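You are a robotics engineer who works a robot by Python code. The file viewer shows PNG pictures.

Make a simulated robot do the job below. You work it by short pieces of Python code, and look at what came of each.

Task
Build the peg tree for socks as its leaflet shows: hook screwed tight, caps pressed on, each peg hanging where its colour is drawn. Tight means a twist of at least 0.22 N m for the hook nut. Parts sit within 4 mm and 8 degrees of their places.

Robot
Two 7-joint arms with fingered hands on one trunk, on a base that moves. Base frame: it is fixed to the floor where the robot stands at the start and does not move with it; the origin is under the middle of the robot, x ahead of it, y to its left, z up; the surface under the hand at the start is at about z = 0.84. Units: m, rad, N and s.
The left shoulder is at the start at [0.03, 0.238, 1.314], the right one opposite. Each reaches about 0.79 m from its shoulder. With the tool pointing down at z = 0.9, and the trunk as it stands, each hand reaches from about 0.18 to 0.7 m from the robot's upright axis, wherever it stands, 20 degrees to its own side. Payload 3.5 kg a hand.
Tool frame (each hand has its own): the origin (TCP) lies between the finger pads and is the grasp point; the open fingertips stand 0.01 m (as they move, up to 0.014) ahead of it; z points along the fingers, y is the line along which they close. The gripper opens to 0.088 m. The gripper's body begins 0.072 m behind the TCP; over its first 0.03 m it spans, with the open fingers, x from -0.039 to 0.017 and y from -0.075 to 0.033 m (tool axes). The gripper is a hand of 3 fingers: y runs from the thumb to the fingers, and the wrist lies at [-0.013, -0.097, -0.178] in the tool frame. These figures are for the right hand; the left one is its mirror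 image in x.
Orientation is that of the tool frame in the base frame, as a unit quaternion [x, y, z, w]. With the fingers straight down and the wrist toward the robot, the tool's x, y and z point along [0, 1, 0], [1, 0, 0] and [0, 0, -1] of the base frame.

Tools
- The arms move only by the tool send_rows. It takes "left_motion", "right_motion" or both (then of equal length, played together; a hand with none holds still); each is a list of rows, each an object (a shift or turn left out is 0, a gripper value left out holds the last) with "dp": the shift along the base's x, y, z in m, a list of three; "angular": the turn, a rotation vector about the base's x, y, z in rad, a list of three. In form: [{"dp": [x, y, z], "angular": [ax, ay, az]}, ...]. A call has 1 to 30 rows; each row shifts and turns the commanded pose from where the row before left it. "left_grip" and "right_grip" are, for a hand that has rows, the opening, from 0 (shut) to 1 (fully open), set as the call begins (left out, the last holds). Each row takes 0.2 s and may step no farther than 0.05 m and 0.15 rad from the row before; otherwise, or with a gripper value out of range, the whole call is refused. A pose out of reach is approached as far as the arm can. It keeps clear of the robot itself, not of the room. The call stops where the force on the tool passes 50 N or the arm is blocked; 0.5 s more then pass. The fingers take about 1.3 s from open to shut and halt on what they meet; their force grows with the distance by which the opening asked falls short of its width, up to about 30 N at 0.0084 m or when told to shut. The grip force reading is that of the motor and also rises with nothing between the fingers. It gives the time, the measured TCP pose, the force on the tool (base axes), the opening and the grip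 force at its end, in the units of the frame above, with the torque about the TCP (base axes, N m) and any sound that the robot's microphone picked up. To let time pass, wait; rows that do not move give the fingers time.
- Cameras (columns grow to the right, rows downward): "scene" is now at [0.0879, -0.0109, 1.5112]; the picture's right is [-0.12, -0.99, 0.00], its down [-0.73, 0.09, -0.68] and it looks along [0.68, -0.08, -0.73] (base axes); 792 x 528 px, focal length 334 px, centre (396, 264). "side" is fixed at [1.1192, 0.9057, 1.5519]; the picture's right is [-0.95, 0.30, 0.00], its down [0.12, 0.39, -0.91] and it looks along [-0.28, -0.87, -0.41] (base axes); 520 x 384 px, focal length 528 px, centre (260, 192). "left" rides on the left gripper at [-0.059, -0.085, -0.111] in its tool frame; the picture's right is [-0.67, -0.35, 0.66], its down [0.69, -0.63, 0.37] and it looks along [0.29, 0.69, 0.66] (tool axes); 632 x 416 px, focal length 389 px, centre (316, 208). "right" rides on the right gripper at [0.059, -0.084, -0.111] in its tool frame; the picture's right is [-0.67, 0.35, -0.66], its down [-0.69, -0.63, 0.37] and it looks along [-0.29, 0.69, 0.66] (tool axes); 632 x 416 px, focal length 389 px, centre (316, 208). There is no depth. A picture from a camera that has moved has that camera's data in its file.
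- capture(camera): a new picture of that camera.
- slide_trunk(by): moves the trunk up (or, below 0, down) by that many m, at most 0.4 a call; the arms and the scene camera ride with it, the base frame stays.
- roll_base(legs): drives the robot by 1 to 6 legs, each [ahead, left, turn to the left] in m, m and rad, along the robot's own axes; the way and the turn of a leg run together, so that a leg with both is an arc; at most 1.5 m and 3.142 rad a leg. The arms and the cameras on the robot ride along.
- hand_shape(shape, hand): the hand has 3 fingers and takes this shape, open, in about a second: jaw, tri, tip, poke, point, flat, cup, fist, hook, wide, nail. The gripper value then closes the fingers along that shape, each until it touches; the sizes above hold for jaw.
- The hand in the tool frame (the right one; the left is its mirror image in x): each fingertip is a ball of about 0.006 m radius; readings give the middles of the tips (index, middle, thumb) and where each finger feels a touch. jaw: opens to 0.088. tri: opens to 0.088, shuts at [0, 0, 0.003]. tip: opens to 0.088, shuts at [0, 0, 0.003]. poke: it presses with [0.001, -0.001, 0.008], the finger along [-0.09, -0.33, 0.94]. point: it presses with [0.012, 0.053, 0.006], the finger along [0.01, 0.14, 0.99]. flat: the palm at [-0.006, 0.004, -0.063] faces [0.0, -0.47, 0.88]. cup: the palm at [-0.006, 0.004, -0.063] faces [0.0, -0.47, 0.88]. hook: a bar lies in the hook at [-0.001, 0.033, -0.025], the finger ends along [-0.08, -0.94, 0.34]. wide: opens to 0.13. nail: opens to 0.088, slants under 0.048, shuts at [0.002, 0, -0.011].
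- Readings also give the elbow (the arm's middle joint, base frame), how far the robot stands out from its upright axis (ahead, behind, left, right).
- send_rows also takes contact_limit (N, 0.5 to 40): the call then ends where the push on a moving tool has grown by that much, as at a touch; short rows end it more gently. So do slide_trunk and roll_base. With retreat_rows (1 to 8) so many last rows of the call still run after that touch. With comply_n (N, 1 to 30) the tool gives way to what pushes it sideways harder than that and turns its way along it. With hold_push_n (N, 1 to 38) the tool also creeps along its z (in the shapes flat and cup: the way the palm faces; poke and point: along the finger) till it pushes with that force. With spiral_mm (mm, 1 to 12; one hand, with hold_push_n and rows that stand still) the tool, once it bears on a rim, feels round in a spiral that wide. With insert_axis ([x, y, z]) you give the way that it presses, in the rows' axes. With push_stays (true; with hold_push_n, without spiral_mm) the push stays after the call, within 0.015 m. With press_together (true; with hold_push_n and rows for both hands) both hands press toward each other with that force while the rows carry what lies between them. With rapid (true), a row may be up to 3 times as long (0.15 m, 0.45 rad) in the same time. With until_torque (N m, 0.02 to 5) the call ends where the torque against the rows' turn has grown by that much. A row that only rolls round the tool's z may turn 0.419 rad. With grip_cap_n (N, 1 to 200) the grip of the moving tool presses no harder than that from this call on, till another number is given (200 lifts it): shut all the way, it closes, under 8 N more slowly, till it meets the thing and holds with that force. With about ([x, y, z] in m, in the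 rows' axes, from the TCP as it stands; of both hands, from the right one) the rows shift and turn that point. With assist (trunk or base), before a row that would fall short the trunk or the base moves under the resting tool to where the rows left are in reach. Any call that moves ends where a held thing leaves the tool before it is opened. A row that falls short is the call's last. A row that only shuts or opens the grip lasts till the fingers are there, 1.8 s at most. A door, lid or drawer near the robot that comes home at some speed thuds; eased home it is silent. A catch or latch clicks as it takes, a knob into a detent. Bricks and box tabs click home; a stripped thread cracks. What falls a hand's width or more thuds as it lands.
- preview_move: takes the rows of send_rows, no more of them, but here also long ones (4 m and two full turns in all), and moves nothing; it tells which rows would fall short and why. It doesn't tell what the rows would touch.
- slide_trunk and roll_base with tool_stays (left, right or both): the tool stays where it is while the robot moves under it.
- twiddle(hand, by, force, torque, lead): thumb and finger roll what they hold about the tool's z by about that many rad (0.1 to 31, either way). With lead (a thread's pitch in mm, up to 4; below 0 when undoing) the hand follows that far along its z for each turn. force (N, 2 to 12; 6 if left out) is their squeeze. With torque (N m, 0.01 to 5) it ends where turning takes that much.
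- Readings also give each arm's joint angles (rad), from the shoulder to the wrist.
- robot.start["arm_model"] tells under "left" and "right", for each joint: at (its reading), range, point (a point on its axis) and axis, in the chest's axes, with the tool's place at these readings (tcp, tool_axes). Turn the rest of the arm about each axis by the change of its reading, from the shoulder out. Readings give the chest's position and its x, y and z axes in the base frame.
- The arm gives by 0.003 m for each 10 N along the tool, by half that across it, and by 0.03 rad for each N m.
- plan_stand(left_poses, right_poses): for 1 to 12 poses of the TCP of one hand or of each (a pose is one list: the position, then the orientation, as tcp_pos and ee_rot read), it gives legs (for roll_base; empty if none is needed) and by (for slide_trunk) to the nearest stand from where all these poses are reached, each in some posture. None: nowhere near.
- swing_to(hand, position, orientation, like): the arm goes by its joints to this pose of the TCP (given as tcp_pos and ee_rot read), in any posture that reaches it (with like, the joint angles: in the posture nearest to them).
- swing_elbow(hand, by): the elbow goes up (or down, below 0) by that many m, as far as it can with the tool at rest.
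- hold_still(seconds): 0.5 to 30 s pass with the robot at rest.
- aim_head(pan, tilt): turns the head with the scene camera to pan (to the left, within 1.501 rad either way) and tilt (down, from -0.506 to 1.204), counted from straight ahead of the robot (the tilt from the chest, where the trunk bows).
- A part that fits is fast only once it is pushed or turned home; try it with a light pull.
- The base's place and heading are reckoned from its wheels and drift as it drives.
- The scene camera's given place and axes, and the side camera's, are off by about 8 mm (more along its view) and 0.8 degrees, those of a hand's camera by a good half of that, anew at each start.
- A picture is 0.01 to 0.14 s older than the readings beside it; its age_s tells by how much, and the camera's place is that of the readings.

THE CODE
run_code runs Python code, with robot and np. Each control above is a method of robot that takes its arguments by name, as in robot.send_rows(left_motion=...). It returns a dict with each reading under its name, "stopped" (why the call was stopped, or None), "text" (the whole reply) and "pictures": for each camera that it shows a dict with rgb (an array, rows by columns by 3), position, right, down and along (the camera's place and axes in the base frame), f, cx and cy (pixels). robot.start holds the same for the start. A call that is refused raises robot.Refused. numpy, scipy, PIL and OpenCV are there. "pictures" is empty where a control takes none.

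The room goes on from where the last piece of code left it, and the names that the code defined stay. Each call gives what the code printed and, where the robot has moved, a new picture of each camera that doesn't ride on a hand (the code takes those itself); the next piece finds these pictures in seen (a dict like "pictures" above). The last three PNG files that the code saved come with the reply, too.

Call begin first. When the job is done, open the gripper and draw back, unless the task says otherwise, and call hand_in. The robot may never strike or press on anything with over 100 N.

Request:
begin()

```text
The code runs in /workdir/runs/start0.
clock: 0.0
left_tcp_pos: [0.5498, 0.1094, 1.1123]
left_ee_rot: [0.707, 0.707, 0.0, -0.001]
left_force: [0.1, 0.0, -0.4]
left_ft_torque: [-0.02, -0.03, 0.01]
left_grip_width: 0.0877
left_gripper_force: 0.0
left_shape: jaw
left_fingertips: [[-0.005, 0.0486, 0.0028], [0.0089, 0.0502, 0.0034], [-0.0002, -0.0504, 0.0012]]
left_joint angles: [0.838, 0.283, -0.354, 1.67, 1.007, -2.149, 1.342]
left_elbow: [0.2699, 0.2787, 1.1345]
right_tcp_pos: [0.3792, -0.2355, 1.0897]
right_ee_rot: [0.707, 0.707, -0.001, -0.001]
right_force: [0.4, 1.0, -0.1]
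right_ft_torque: [0.0, -0.01, 0.03]
right_grip_width: 0.0877
right_gripper_force: 0.1
right_shape: jaw
right_fingertips: [[0.0051, 0.0488, 0.0015], [-0.0085, 0.0508, 0.0031], [-0.0003, -0.0497, 0.0009]]
right_joint angles: [0.298, -0.04, 0.145, 2.417, 1.173, -2.763, 1.117]
right_elbow: [0.1277, -0.2256, 1.0218]
trunk travel left (down, up): [-0.382, 0.073]
robot x, y, heading: [-0.0006, 0.0011, -0.003]
stands out: [0.614, 0.23, 0.344, 0.303]
chest position: [-0.0222, 0.001, 1.3065]
chest axes: [[0.9998, 0.0, -0.0173], [0.0, 1.0, 0.0001], [0.0173, -0.0001, 0.9998]]
head pan, tilt: [-0.122, 0.805]
at 0 s; pictures: scene, side
```

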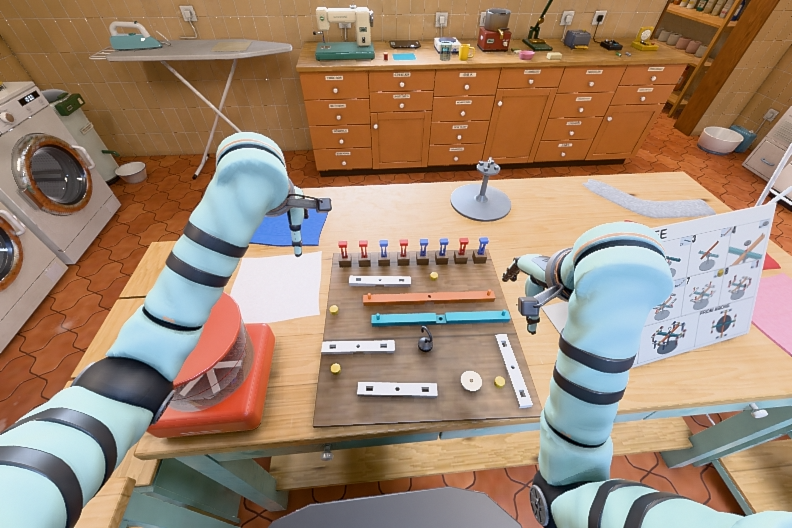

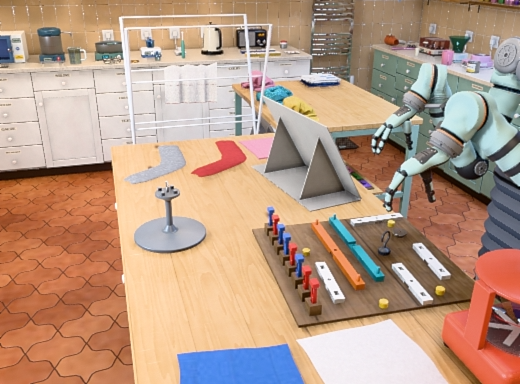

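```python
from PIL import Image
import cv2, os, json
print(robot.start.keys())
print(robot.start['arm_model'])
def save(pic,name,crop=None,s=1):
    im=Image.fromarray(pic['rgb'] if isinstance(pic,dict) else pic)
    if crop: im=im.crop(crop)
    if s!=1: im=im.resize((int(im.width*s),int(im.height*s)),Image.LANCZOS)
    im.save(name)
P=robot.start['pictures']
for k in P: print(k,{a:b for a,b in P[k].items() if a!='rgb'})
save(P['scene'],'a.png',(290,140,560,440),4)
r=robot.capture(camera='right'); print(r['text']); save(r['pictures']['right'],'b.png',None,2)
r=robot.capture(camera='left'); save(r['pictures']['left'],'c.png',None,2)
```

```text
dict_keys(['stopped', 'text', 'clock', 'left_tcp_pos', 'left_ee_rot', 'left_force', 'left_ft_torque', 'left_grip_width', 'left_gripper_force', 'left_shape', 'left_fingertips', 'left_joint angles', 'left_elbow', 'right_tcp_pos', 'right_ee_rot', 'right_force', 'right_ft_torque', 'right_grip_width', 'right_gripper_force', 'right_shape', 'right_fingertips', 'right_joint angles', 'right_elbow', 'trunk travel left (down, up)', 'robot x, y, heading', 'stands out', 'chest position', 'chest axes', 'head pan, tilt', 'pictures', 'arm_model'])
{'left': {'at': [0.83846, 0.28292, -0.3543, 1.66941, 1.00671, -2.14885, 1.34129], 'range': [[-1.15192, 2.96706], [-0.40143, 2.56563], [-2.56563, 2.56563], [0.03491, 2.51327], [-2.86234, 2.86234], [-2.86234, 2.86234], [-3.00197, 3.00197]], 'point': [[0.0373, 0.1732, 0.0011], [0.0521, 0.2386, 0.0075], [0.1194, 0.255, -0.0505], [0.2944, 0.2776, -0.1695], [0.3674, 0.2306, -0.1288], [0.4734, 0.1229, -0.0064], [0.5073, 0.1229, -0.0497]], 'axis': [[0.0006, -0.9554, -0.2954], [0.6672, -0.2197, 0.7117], [-0.7448, -0.1812, 0.6423], [-0.2429, -0.8228, -0.5138], [-0.5452, 0.5539, -0.6293], [-0.9723, -0.197, -0.1259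], [-0.6164, 0.0, 0.7874]], 'slides': [False, False, False, False, False, False, False], 'tcp': [0.5735, 0.1102, -0.1825], 'tool_axes': [[0.0, 1.0, -0.0001], [0.9998, 0.0, 0.0184], [0.0184, -0.0001, -0.9998]]}, 'right': {'at': [0.29793, -0.04067, 0.14486, 2.41711, 1.17356, -2.76268, 1.11736], 'range': [[-1.15192, 2.96706], [-0.40143, 2.56563], [-2.56563, 2.56563], [0.03491, 2.51327], [-2.86234, 2.86234], [-2.86234, 2.86234], [-3.00197, 3.00197]], 'point': [[0.0373, -0.1729, 0.0012], [0.0432, -0.24, 0.002], [0.0684, -0.2352, -0.0846], [0.1548, -0.2257, -0.2788], [0.22, -0.2331, -0.2087], [0.303, -0.2482, -0.0336], [0.3369, -0.2482, -0.077]], 'axis': [[-0.0006, -0.9553, 0.2956], [-0.9554, -0.0868, -0.2824], [0.2787, 0.0529, -0.9589], [-0.0407, -0.9969, -0.0668], [0.4272, -0.0778, 0.9008], [0.9213, -0.3794, 0.0856], [0.616, -0.0003, -0.7878]], 'slides': [False, False, False, False, False, False, False], 'tcp': [0.4031, -0.2356, -0.2097], 'tool_axes': [[0.0001, 1.0, -0.0003], [0.9998, -0.0001, 0.0178], [0.0178, -0.0003, -0.9998]]}}
scene {'position': array([ 0.0879, -0.0109,  1.5112]), 'right': array([-0.1213, -0.9926,  0.002 ]), 'down': array([-0.7266,  0.0874, -0.6814]), 'along': array([ 0.6762, -0.0841, -0.7319]), 'f': 333.5, 'cx': 396.0, 'cy': 264.0, 'age_s': 0.048}
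right {'position': array([ 0.2946, -0.1762,  1.201 ]), 'right': array([ 0.3498, -0.6691,  0.6557]), 'down': array([-0.6309, -0.6856, -0.3631]), 'along': array([ 0.6925, -0.2867, -0.6619]), 'f': 389.0, 'cx': 316.0, 'cy': 208.0, 'age_s': 0.055}
left {'position': array([0.4644, 0.0512, 1.2249]), 'right': array([-0.3489, -0.6702, -0.655 ]), 'down': array([-0.6309,  0.6849, -0.3647]), 'along': array([ 0.6931,  0.286 , -0.6618]), 'f': 389.0, 'cx': 316.0, 'cy': 208.0, 'age_s': 0.04}
side {'position': array([1.1192, 0.9057, 1.5519]), 'right': array([-0.9537,  0.3009,  0.    ]), 'down': array([ 0.1221,  0.3871, -0.9139]), 'along': array([-0.275 , -0.8716, -0.4059]), 'f': 527.5, 'cx': 260.0, 'cy': 192.0, 'age_s': 0.082}
taken
at 0 s; pictures: a.png, b.png, c.png
```

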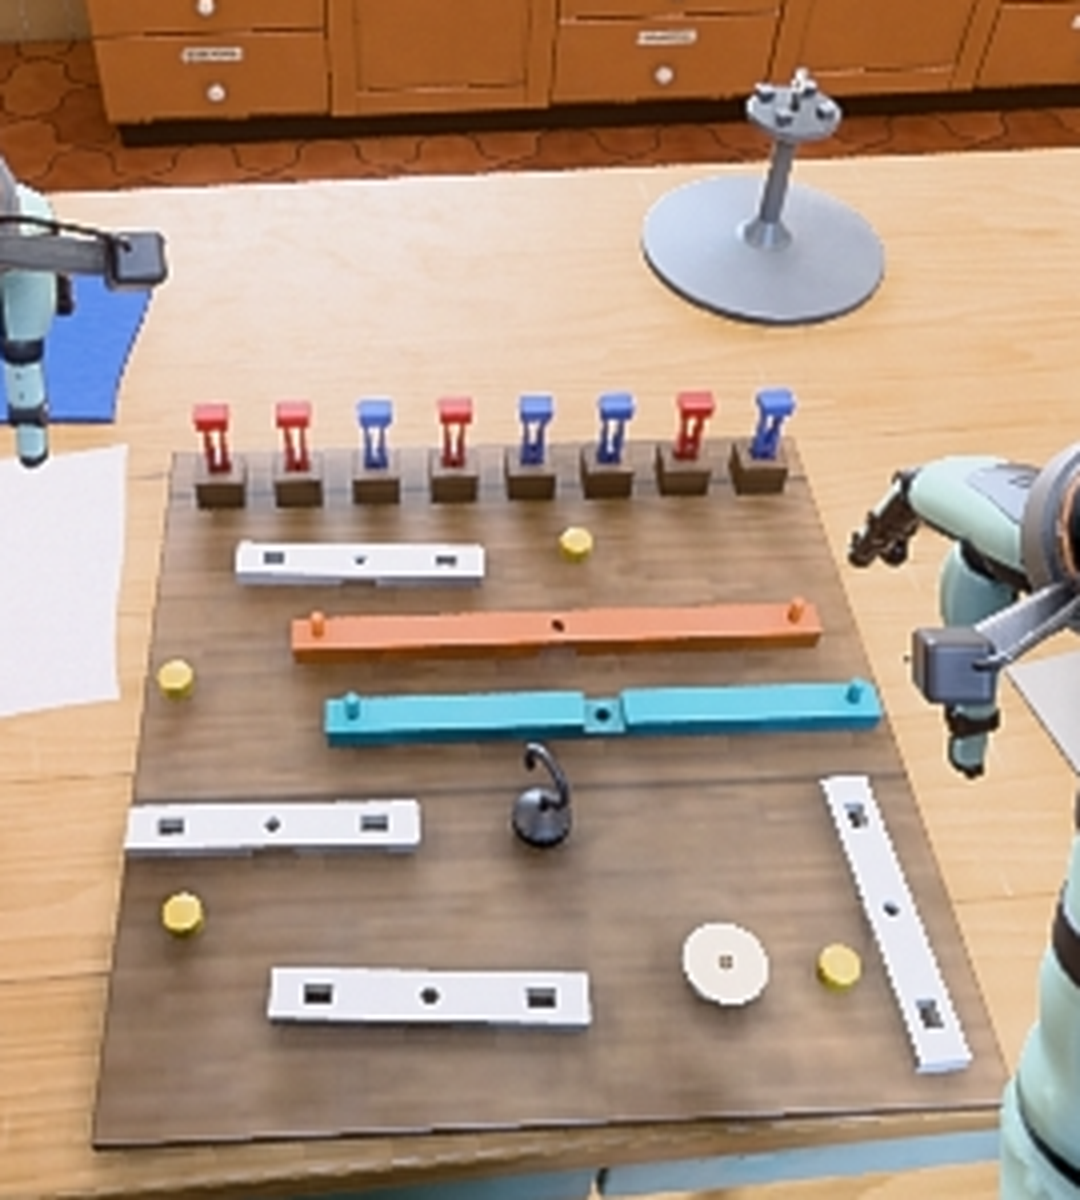

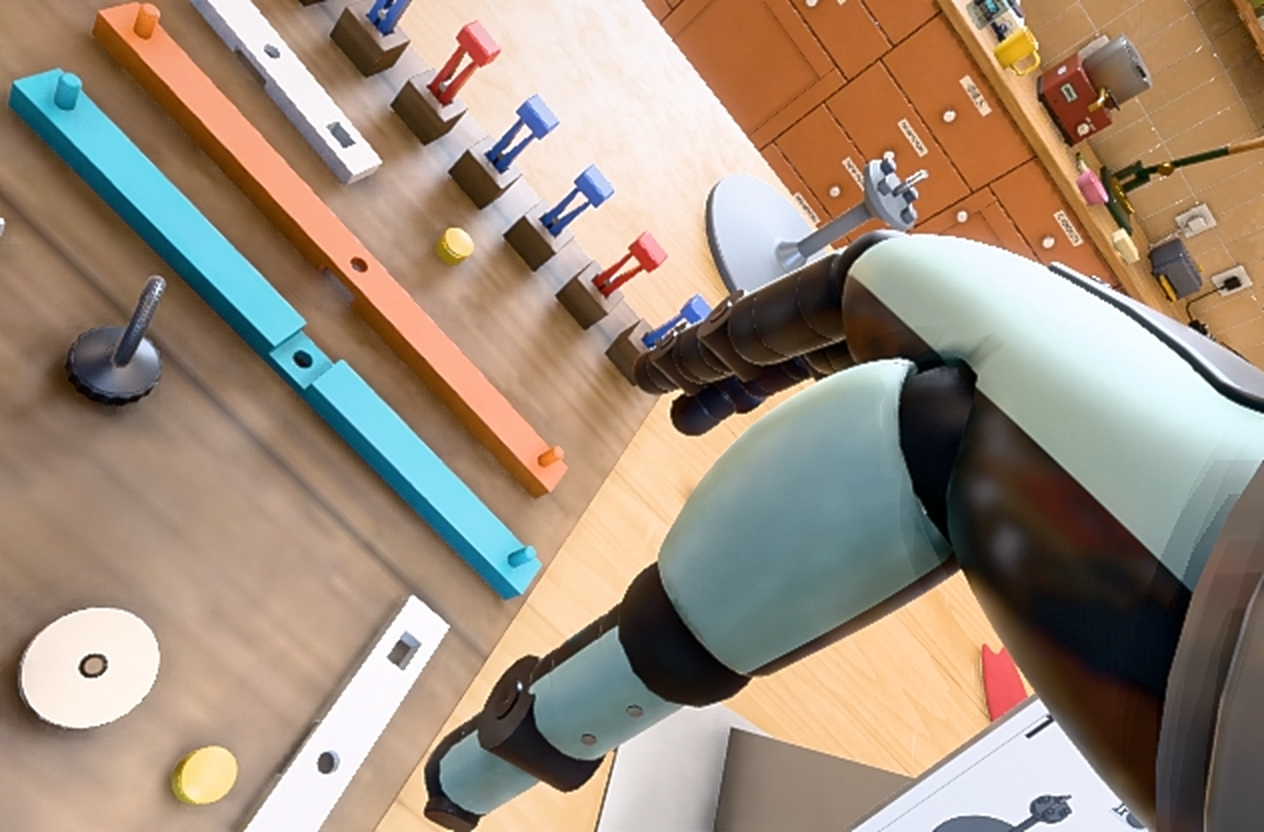

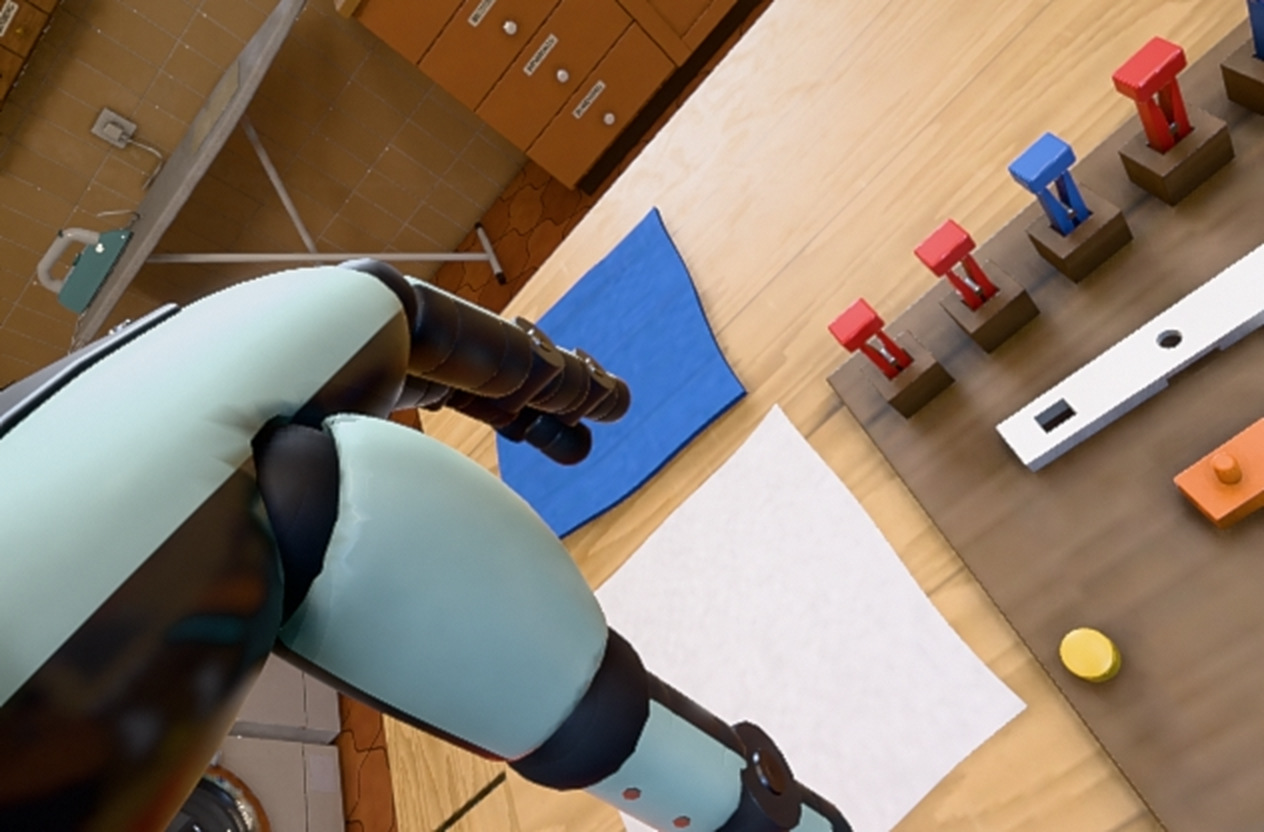

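```python
from scipy.spatial.transform import Rotation as Rot
np.set_printoptions(precision=4,suppress=True,linewidth=160)
def ray(p,u,v):
    d=np.array(p['along'])+np.array(p['right'])*(u-p['cx'])/p['f']+np.array(p['down'])*(v-p['cy'])/p['f']
    return np.array(p['position']),d/np.linalg.norm(d)
def onz(p,u,v,z):
    o,d=ray(p,u,v); return o+d*(z-o[2])/d[2]
def proj(p,X):
    d=np.asarray(X)-p['position']; z=d@p['along']
    return np.stack([p['cx']+p['f']*(d@p['right'])/z,p['cy']+p['f']*(d@p['down'])/z],-1)
def tri(obs):
    A=np.zeros((3,3));b=np.zeros(3)
    for p,u,v in obs:
        o,d=ray(p,u,v);M=np.eye(3)-np.outer(d,d);A+=M;b+=M@o
    X=np.linalg.solve(A,b)
    return X,[np.round(proj(p,X)-[u,v],1) for p,u,v in obs]
S=P['scene']
for n,(u,v) in dict(l1=(634,366),l2=(748,335),b1=(313,427),b2=(543,417),b3=(333,253),b4=(488,249),stand=(481,201),t1=(135,455),t2=(683,172),red=(267,323),red2=(262,420)).items(): print(n,onz(S,u,v,0.84))
print(tri([(S,490.5,158),(P['side'],168,184)]))
```

```text
l1 [ 0.3506 -0.5583  0.84  ]
l2 [ 0.3898 -0.8649  0.84  ]
b1 [0.3092 0.1187 0.84  ]
b2 [ 0.274  -0.3206  0.84  ]
b3 [0.7717 0.0842 0.84  ]
b4 [ 0.7349 -0.3575  0.84  ]
stand [ 0.9594 -0.4047  0.84  ]
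t1 [0.2999 0.4328 0.84  ]
t2 [ 1.0439 -1.2023  0.84  ]
red [0.5556 0.2371 0.84  ]
red2 [0.3337 0.2161 0.84  ]
(array([ 0.9627, -0.4054,  0.9972]), [array([ 0.3, -0.6]), array([0.3, 0.6])])
at 0 s; pictures: none, as the robot has not moved
```

```python
last=robot.start
def upd(r):
    global last
    last=r; return r
def pose(h): return np.array(last[h+'_tcp_pos']),Rot.from_quat(last[h+'_ee_rot'])
def Rdown(yaw=0.):  # yaw: direction of tool y from base x
    return Rot.from_euler('z',yaw)*Rot.from_matrix(np.array([[0,1,0],[1,0,0],[0,0,-1.]]).T)
def mkrows(p0,R0,p1,R1,step=0.04,astep=0.12,n=None):
    dp=np.asarray(p1)-p0; rv=(R1*R0.inv()).as_rotvec()
    if n is None: n=max(1,int(np.ceil(max(np.linalg.norm(dp)/step,np.linalg.norm(rv)/astep))))
    return [{'dp':(dp/n).tolist(),'angular':(rv/n).tolist()} for i in range(n)]
def brief(r,h):
    print(h,'pos',np.array(r[h+'_tcp_pos']),'rpy',np.round((Rot.from_quat(r[h+'_ee_rot'])*Rdown().inv()).as_euler('xyz',degrees=True),1),'F',r[h+'_force'],'T',r[h+'_ft_torque'],'w',r[h+'_grip_width'],'gf',r[h+'_gripper_force'],'stop',r['stopped'])
def send(h,rows,grip=None,q=False,**kw):
    a={h+'_motion':rows}
    if grip is not None: a[h+'_grip']=grip
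    r=upd(robot.send_rows(**a,**kw))
    if not q: brief(r,h)
    return r
def goto(h,p,R=None,grip=None,step=0.04,astep=0.12,**kw):
    p0,R0=pose(h)
    if R is None: R=R0
    rows=mkrows(p0,R0,p,R,step,astep)
    while rows:
        r=send(h,rows[:30],grip,**kw); rows=rows[30:]
        if r['stopped']: break
    return r
r=goto('right',[0.56,-0.2,1.11],Rdown())
print(r['text'])
r=upd(robot.aim_head(pan=-1.05,tilt=0.65))
print(r['text'])
p=robot.capture(camera='scene')['pictures']['scene']
save(p,'a.png',(230,130,580,420),4)
```

```text
right pos [ 0.56   -0.2001  1.1083] rpy [-0.1  0.2 -0. ] F [-0.1, -0.5, 0.0] T [-0.02, 0.02, 0.0] w 0.0876 gf 0.0 stop None
clock: 1.6
left_tcp_pos: [0.5495, 0.1094, 1.1125]
left_ee_rot: [0.707, 0.707, 0.0, -0.001]
left_force: [-0.5, 0.4, -0.4]
left_ft_torque: [-0.01, 0.01, 0.01]
left_grip_width: 0.0877
left_gripper_force: 0.0
left_shape: jaw
left_fingertips: [[-0.005, 0.0486, 0.0028], [0.0089, 0.0502, 0.0034], [-0.0002, -0.0504, 0.0012]]
left_joint angles: [0.838, 0.283, -0.353, 1.674, 1.009, -2.155, 1.344]
left_elbow: [0.2656, 0.2779, 1.1325]
right_tcp_pos: [0.56, -0.2001, 1.1083]
right_ee_rot: [0.707, 0.707, -0.002, -0.001]
right_force: [-0.1, -0.5, 0.0]
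right_ft_torque: [-0.02, 0.02, 0.0]
right_grip_width: 0.0876
right_gripper_force: 0.0
right_shape: jaw
right_fingertips: [[0.0051, 0.0488, 0.0015], [-0.0085, 0.0508, 0.0031], [-0.0003, -0.0497, 0.0009]]
right_joint angles: [0.737, 0.291, -0.091, 1.686, 0.963, -2.122, 1.045]
right_elbow: [0.2496, -0.294, 1.1148]
right joints allow a turn about the tool's z of: [2.094, -2.094]
trunk travel left (down, up): [-0.382, 0.073]
robot x, y, heading: [-0.0006, 0.0011, -0.003]
stands out: [0.624, 0.23, 0.344, 0.357]
chest position: [-0.0225, -0.0, 1.3076]
chest axes: [[0.9998, 0.0, -0.0179], [0.0, 1.0, 0.0003], [0.0179, -0.0003, 0.9998]]
head pan, tilt: [-0.122, 0.805]
clock: 3.3
left_tcp_pos: [0.55, 0.1095, 1.1122]
left_ee_rot: [0.707, 0.707, 0.0, -0.001]
left_force: [-0.8, 0.3, -1.6]
left_ft_torque: [0.0, 0.02, -0.01]
left_grip_width: 0.0877
left_gripper_force: 0.0
left_shape: jaw
left_fingertips: [[-0.005, 0.0486, 0.0028], [0.0089, 0.0502, 0.0034], [-0.0002, -0.0504, 0.0012]]
left_joint angles: [0.838, 0.283, -0.353, 1.672, 1.009, -2.154, 1.344]
left_elbow: [0.2689, 0.2763, 1.131]
right_tcp_pos: [0.5606, -0.1991, 1.1088]
right_ee_rot: [0.707, 0.707, -0.001, 0.0]
right_force: [0.2, -0.2, -0.9]
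right_ft_torque: [0.01, 0.02, 0.03]
right_grip_width: 0.0876
right_gripper_force: 0.0
right_shape: jaw
right_fingertips: [[0.0051, 0.0488, 0.0015], [-0.0085, 0.0508, 0.0031], [-0.0003, -0.0497, 0.0009]]
right_joint angles: [0.735, 0.293, -0.093, 1.686, 0.958, -2.115, 1.044]
right_elbow: [0.2478, -0.2925, 1.1124]
trunk travel left (down, up): [-0.382, 0.073]
robot x, y, heading: [-0.0006, 0.0011, -0.003]
stands out: [0.625, 0.23, 0.344, 0.358]
chest position: [-0.0223, 0.0001, 1.3076]
chest axes: [[0.9998, 0.0, -0.0181], [0.0, 1.0, 0.0002], [0.0181, -0.0002, 0.9998]]
head pan, tilt: [-1.049, 0.651]
at 3 s; pictures: scene, side, a.png
```

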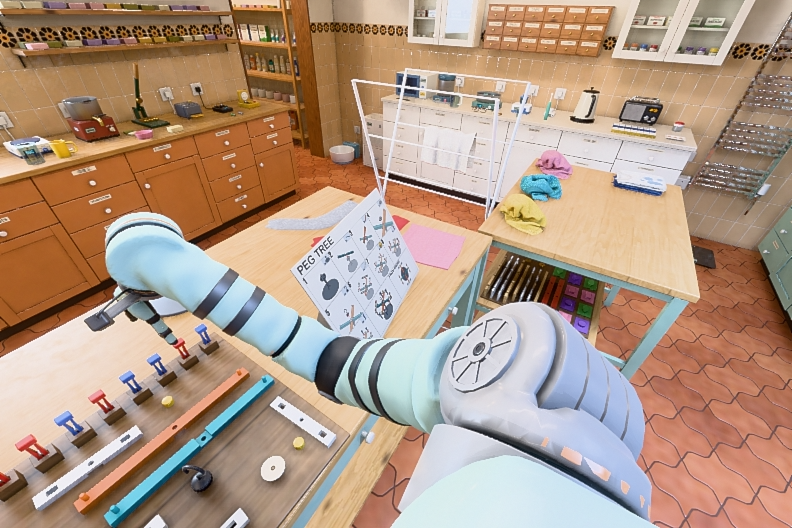

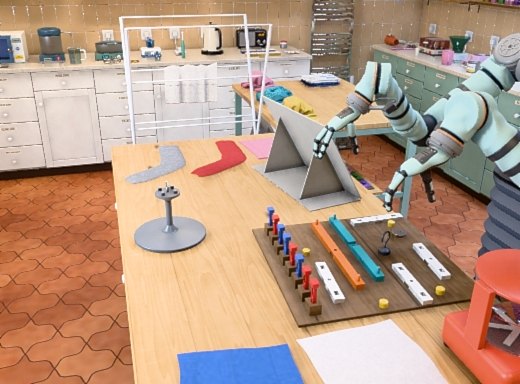

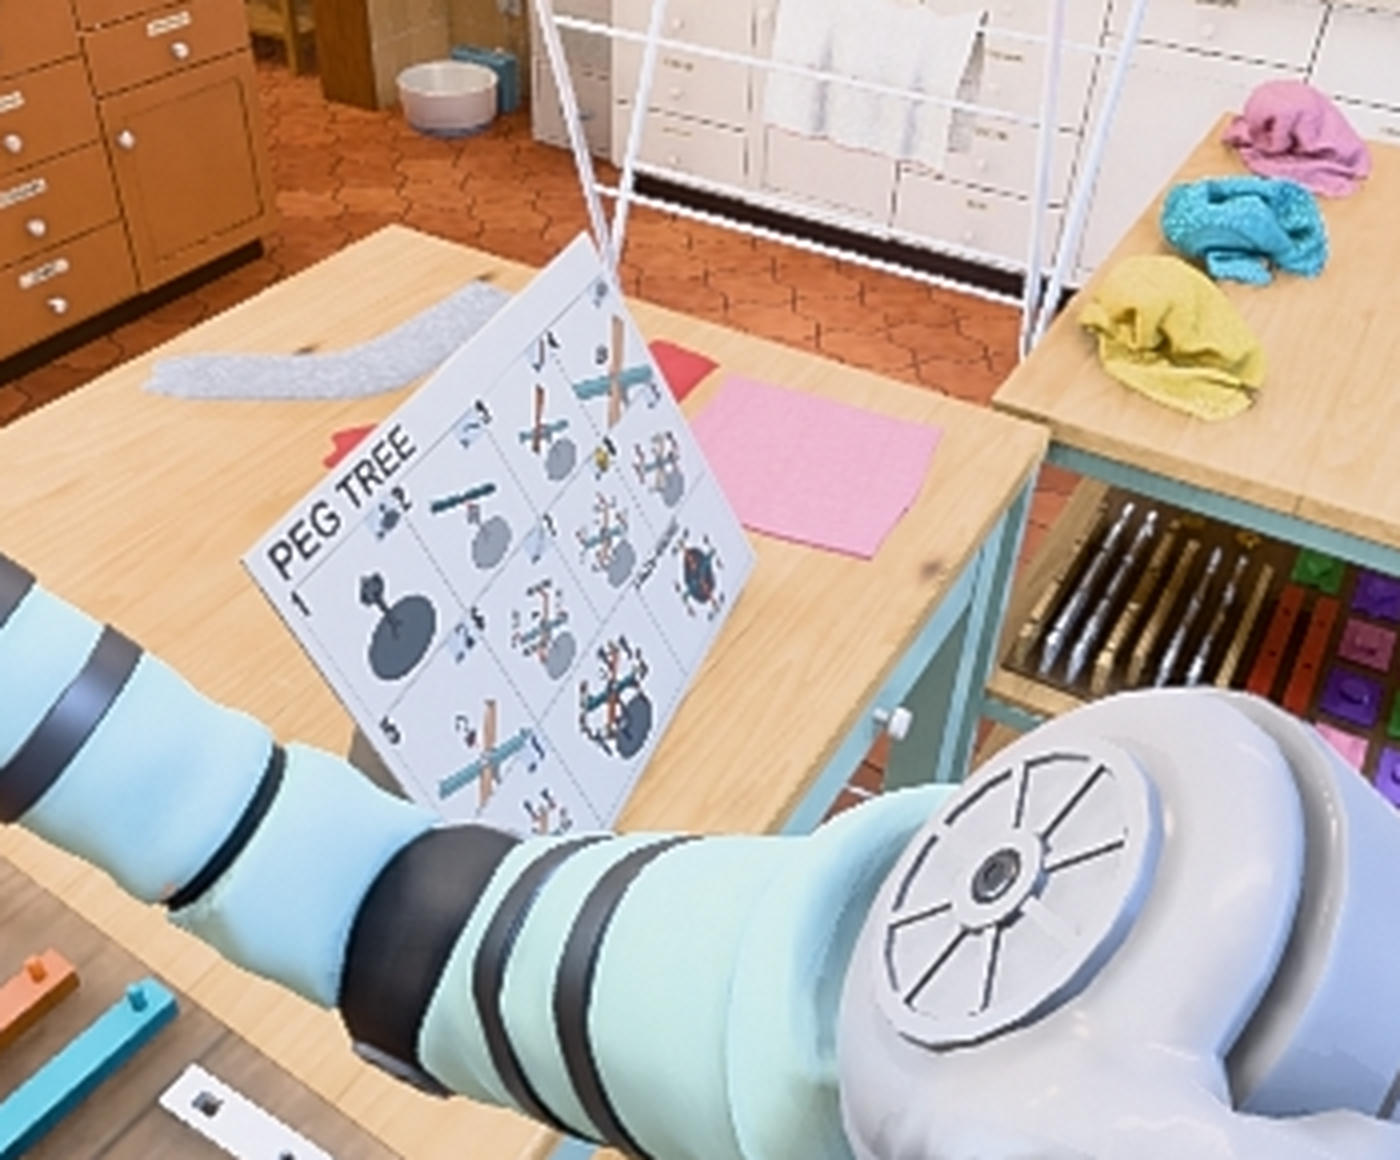

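```python
S2=p; SD=P['side']
print(tri([(S2,290.5,270),(SD,329,135)]))
print(tri([(S2,376.5,188),(S,775,204),(SD,260,93)]))
print(onz(S2,419,269,0.84),onz(S,748,335,0.84))
save(SD,'a.png',(230,70,400,230),6)
```

```text
(array([ 0.4912, -0.4344,  1.089 ]), [array([0.4, 4.1]), array([-1.5, -2.5])])
(array([ 0.5556, -0.8629,  1.0987]), [array([ 0.6, -1.9]), array([ 2. , -4.4]), array([1.5, 3.8])])
[ 0.4024 -0.87    0.84  ] [ 0.3898 -0.8649  0.84  ]
at 3 s; pictures: a.png
```

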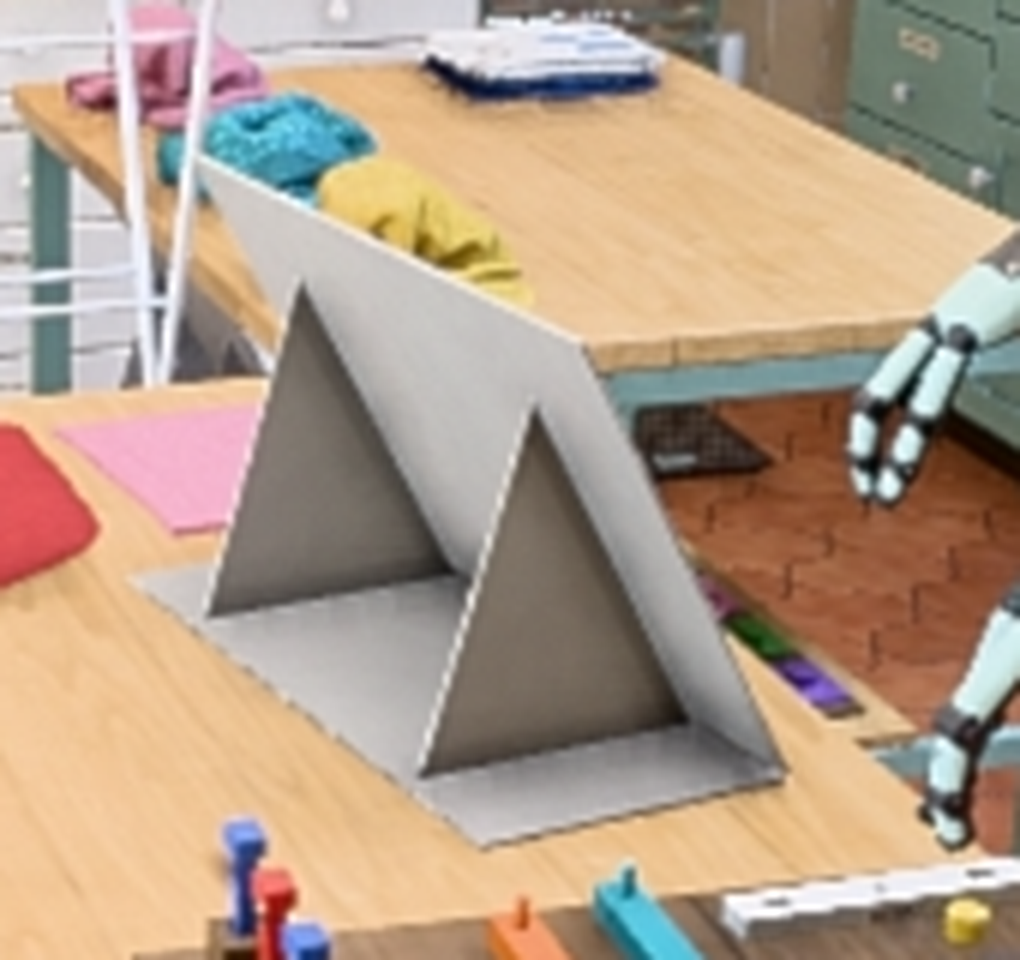

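```python
def camtool(h,r0=robot.start):
    pic=r0['pictures'][h]; p=np.array(r0[h+'_tcp_pos']); R=Rot.from_quat(r0[h+'_ee_rot'])
    return R.inv().apply(pic['position']-p), R.inv().apply(np.array([pic['right'],pic['down'],pic['along']]))
CT={h:camtool(h) for h in ('left','right')}
print(CT)
def lookpose(h,T,R,dist,uv):
    c,A=CT[h]; d=A[2]+A[0]*(uv[0]-316)/389+A[1]*(uv[1]-208)/389; d=R.apply(d/np.linalg.norm(d))
    return np.asarray(T)-dist*d-R.apply(c), d
TL=np.array([0.491,-0.434,1.09]);TR=np.array([0.555,-0.863,1.095]);BR=np.array([0.395,-0.868,0.84]);BL=TL+BR-TR
n=np.cross(BL-TL,TR-TL);n/=np.linalg.norm(n);print(n,BL)
RL=Rot.from_euler('y',-22,degrees=True)*Rdown(0)
for T in [TL*0.5+BR*0.5]:
    pp,d=lookpose('right',T,RL,0.3,(170,170)); print(pp,d,[(pp+RL.apply(t)-TL)@n for t in ([0,0.06,0.01],[0,-0.06,0.01])])
p0,R0=pose('right')
w1=np.array([0.33,-0.28,1.13])
rows=mkrows(p0,R0,w1,R0)+mkrows(w1,R0,pp,RL)
print(robot.preview_move(right_motion=rows)['text'])
```

```text
{'left': (array([-0.058 , -0.0856, -0.1126]), array([[-0.6711, -0.348 ,  0.6545],
       [ 0.6844, -0.6304,  0.3666],
       [ 0.2851,  0.694 ,  0.6612]])), 'right': (array([ 0.0593, -0.0849, -0.1111]), array([[-0.6691,  0.3479, -0.6567],
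       [-0.6856, -0.6299,  0.3649],
       [-0.2867,  0.6944,  0.6599]]))}
[-0.84   -0.1191  0.5294] [ 0.331 -0.439  0.835]
[ 0.3099 -0.7191  1.0541] [ 0.8447  0.0293 -0.5344] [np.float64(0.12420992568470846), np.float64(0.19387037787538713)]
right hand would fall short: row 7 (row 7: joint 4 at its end (1 is at the shoulder); short by 0.023 m and 0.0 rad; another posture of the arm reaches the last pose; with assist the robot looks for a place from which the rows are in reach)
right fingertips at the last pose, as now bent (base frame): [[0.354, -0.716, 1.073], [0.355, -0.73, 1.073], [0.262, -0.721, 1.037]]
at 3 s; pictures: scene, side
```

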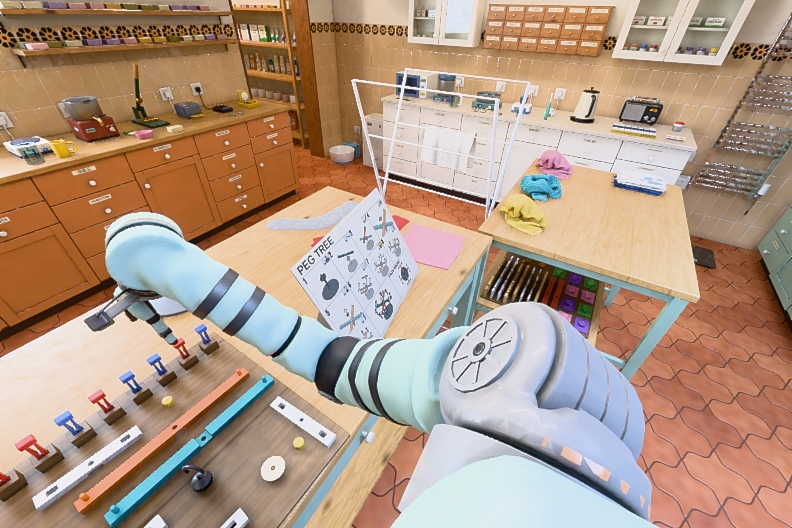

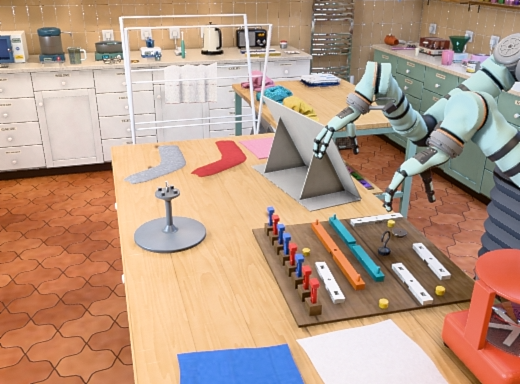

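```python
def path(h,wps,step=0.04,astep=0.12):
    p0,R0=pose(h); rows=[]
    for p,R in wps:
        if R is None: R=R0
        rows+=mkrows(p0,R0,p,R,step,astep); p0,R0=np.asarray(p,float),R
    return rows
def prev(h,wps):
    p0,R0=pose(h); rows=[]
    for p,R in wps:
        if R is None: R=R0
        rows+=mkrows(p0,R0,p,R,n=1); p0,R0=np.asarray(p,float),R
    t=robot.preview_move(**{h+'_motion':rows})['text']; print(t); return t
def run(h,wps,grip=None,step=0.04,astep=0.12,**kw):
    rows=path(h,wps,step,astep)
    while rows:
        r=send(h,rows[:30],grip,**kw); rows=rows[30:]
        if r['stopped']: break
    return r
wps=[([0.40,-0.30,1.09],Rdown(0)),([0.35,-0.48,1.08],Rdown(0)),(pp,RL)]
t=prev('right',wps)
if 'fall short' not in t:
    run('right',wps)
    L1=robot.capture(camera='right')['pictures']['right']; save(L1,'a.png',None,2)
```

```text
every row is in reach
right fingertips at the last pose, as now bent (base frame): [[0.354, -0.715, 1.073], [0.355, -0.729, 1.073], [0.262, -0.72, 1.037]]
right pos [ 0.3071 -0.7208  1.0553] rpy [  0.2 -22.3   0.1] F [0.0, -0.6, 0.9] T [0.01, -0.02, -0.01] w 0.0876 gf 0.1 stop None
at 8 s; pictures: scene, side, a.png
```

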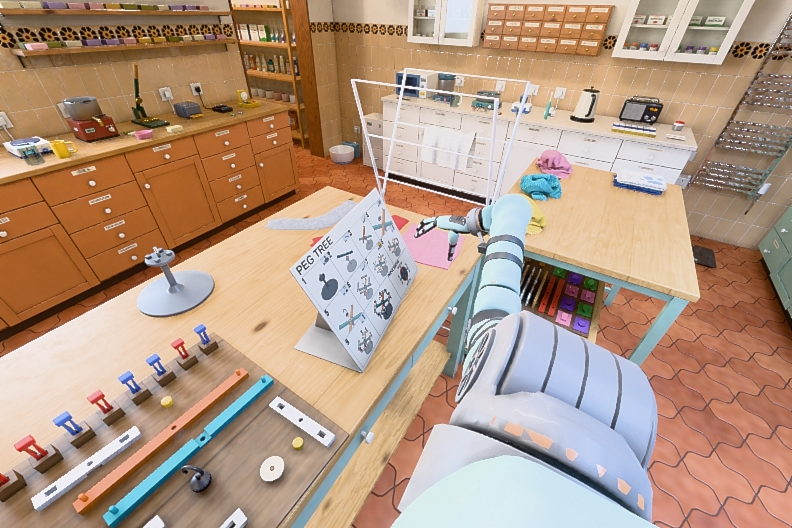

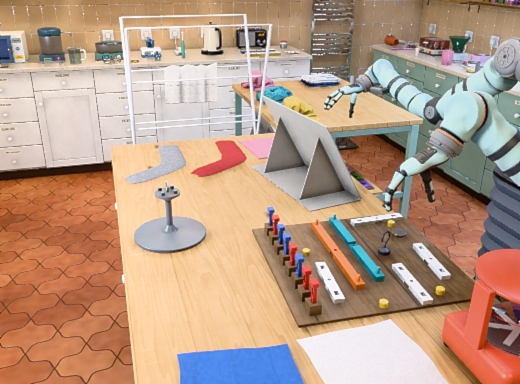

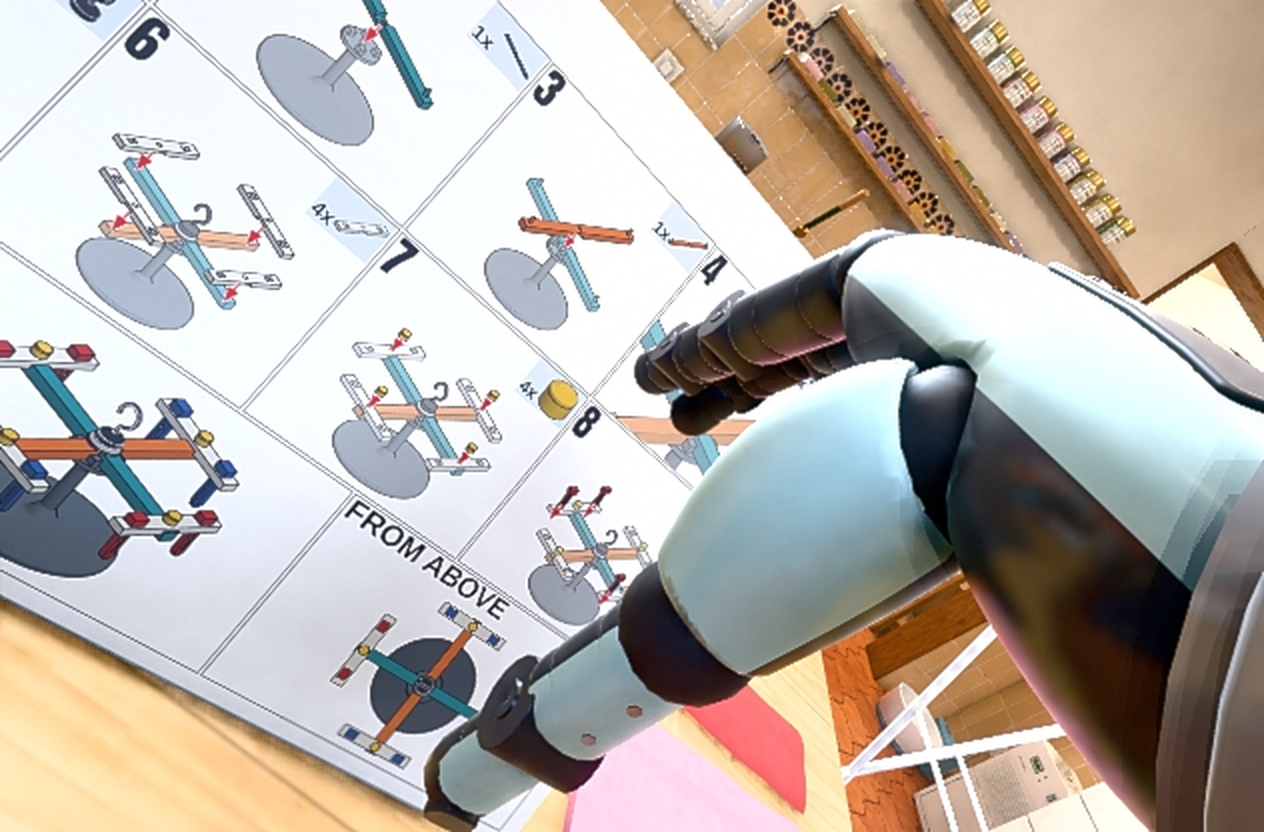

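```python
def cap(c): return robot.capture(camera=c)['pictures'][c]
def rect(pic,O,ex,ey,w,h,res):
    xs=np.arange(int(w/res))*res; ys=np.arange(int(h/res))*res
    X=O+xs[None,:,None]*ex+ys[:,None,None]*ey
    uv=proj(pic,X).astype(np.float32)
    return cv2.remap(pic['rgb'],uv[...,0]-0.5,uv[...,1]-0.5,cv2.INTER_CUBIC)
ex=(TR-TL)/np.linalg.norm(TR-TL); ey=np.cross(ex,n); ey*=np.sign(ey@(BL-TL))
Ls=[]
for T,nm in [(TL+ex*0.36+ey*0.15,'a.png'),(TL+ex*0.09+ey*0.2,'b.png'),(TL+ex*0.09+ey*0.10,'c.png')]:
    pp,d=lookpose('right',T,RL,0.30,(170,170))
    t=prev('right',[(pp,RL)])
    if 'fall short' in t: continue
    goto('right',pp,RL)
    L=cap('right');Ls.append(L)
    save(rect(L,TL-0.02*ex-0.02*ey,ex,ey,0.48,0.36,0.0003),nm)
```

```text
right hand would fall short: row 1 (row 1: the arm is stretched; short by 0.084 m and 0.0 rad; no clear posture reaches the last pose from here; it does with the base 0.0 m ahead and -0.2 to the left; with assist the robot looks for a place from which the rows are in reach)
right fingertips at the last pose, as now bent (base frame): [[0.38, -0.866, 1.074], [0.381, -0.88, 1.073], [0.288, -0.871, 1.038]]
every row is in reach
right fingertips at the last pose, as now bent (base frame): [[0.314, -0.604, 1.028], [0.315, -0.618, 1.028], [0.222, -0.608, 0.992]]
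right pos [ 0.267  -0.6066  1.0128] rpy [ -0.3 -22.2   0.1] F [0.1, -0.2, 0.3] T [0.01, 0.0, 0.0] w 0.0876 gf 0.0 stop None
every row is in reach
right fingertips at the last pose, as now bent (base frame): [[0.366, -0.597, 1.111], [0.367, -0.611, 1.11], [0.274, -0.602, 1.075]]
right pos [ 0.3192 -0.6027  1.0946] rpy [  0.3 -21.6  -0. ] F [0.1, 0.6, -0.3] T [0.01, 0.01, -0.01] w 0.0876 gf 0.2 stop None
at 10 s; pictures: scene, side, b.png, c.png
```

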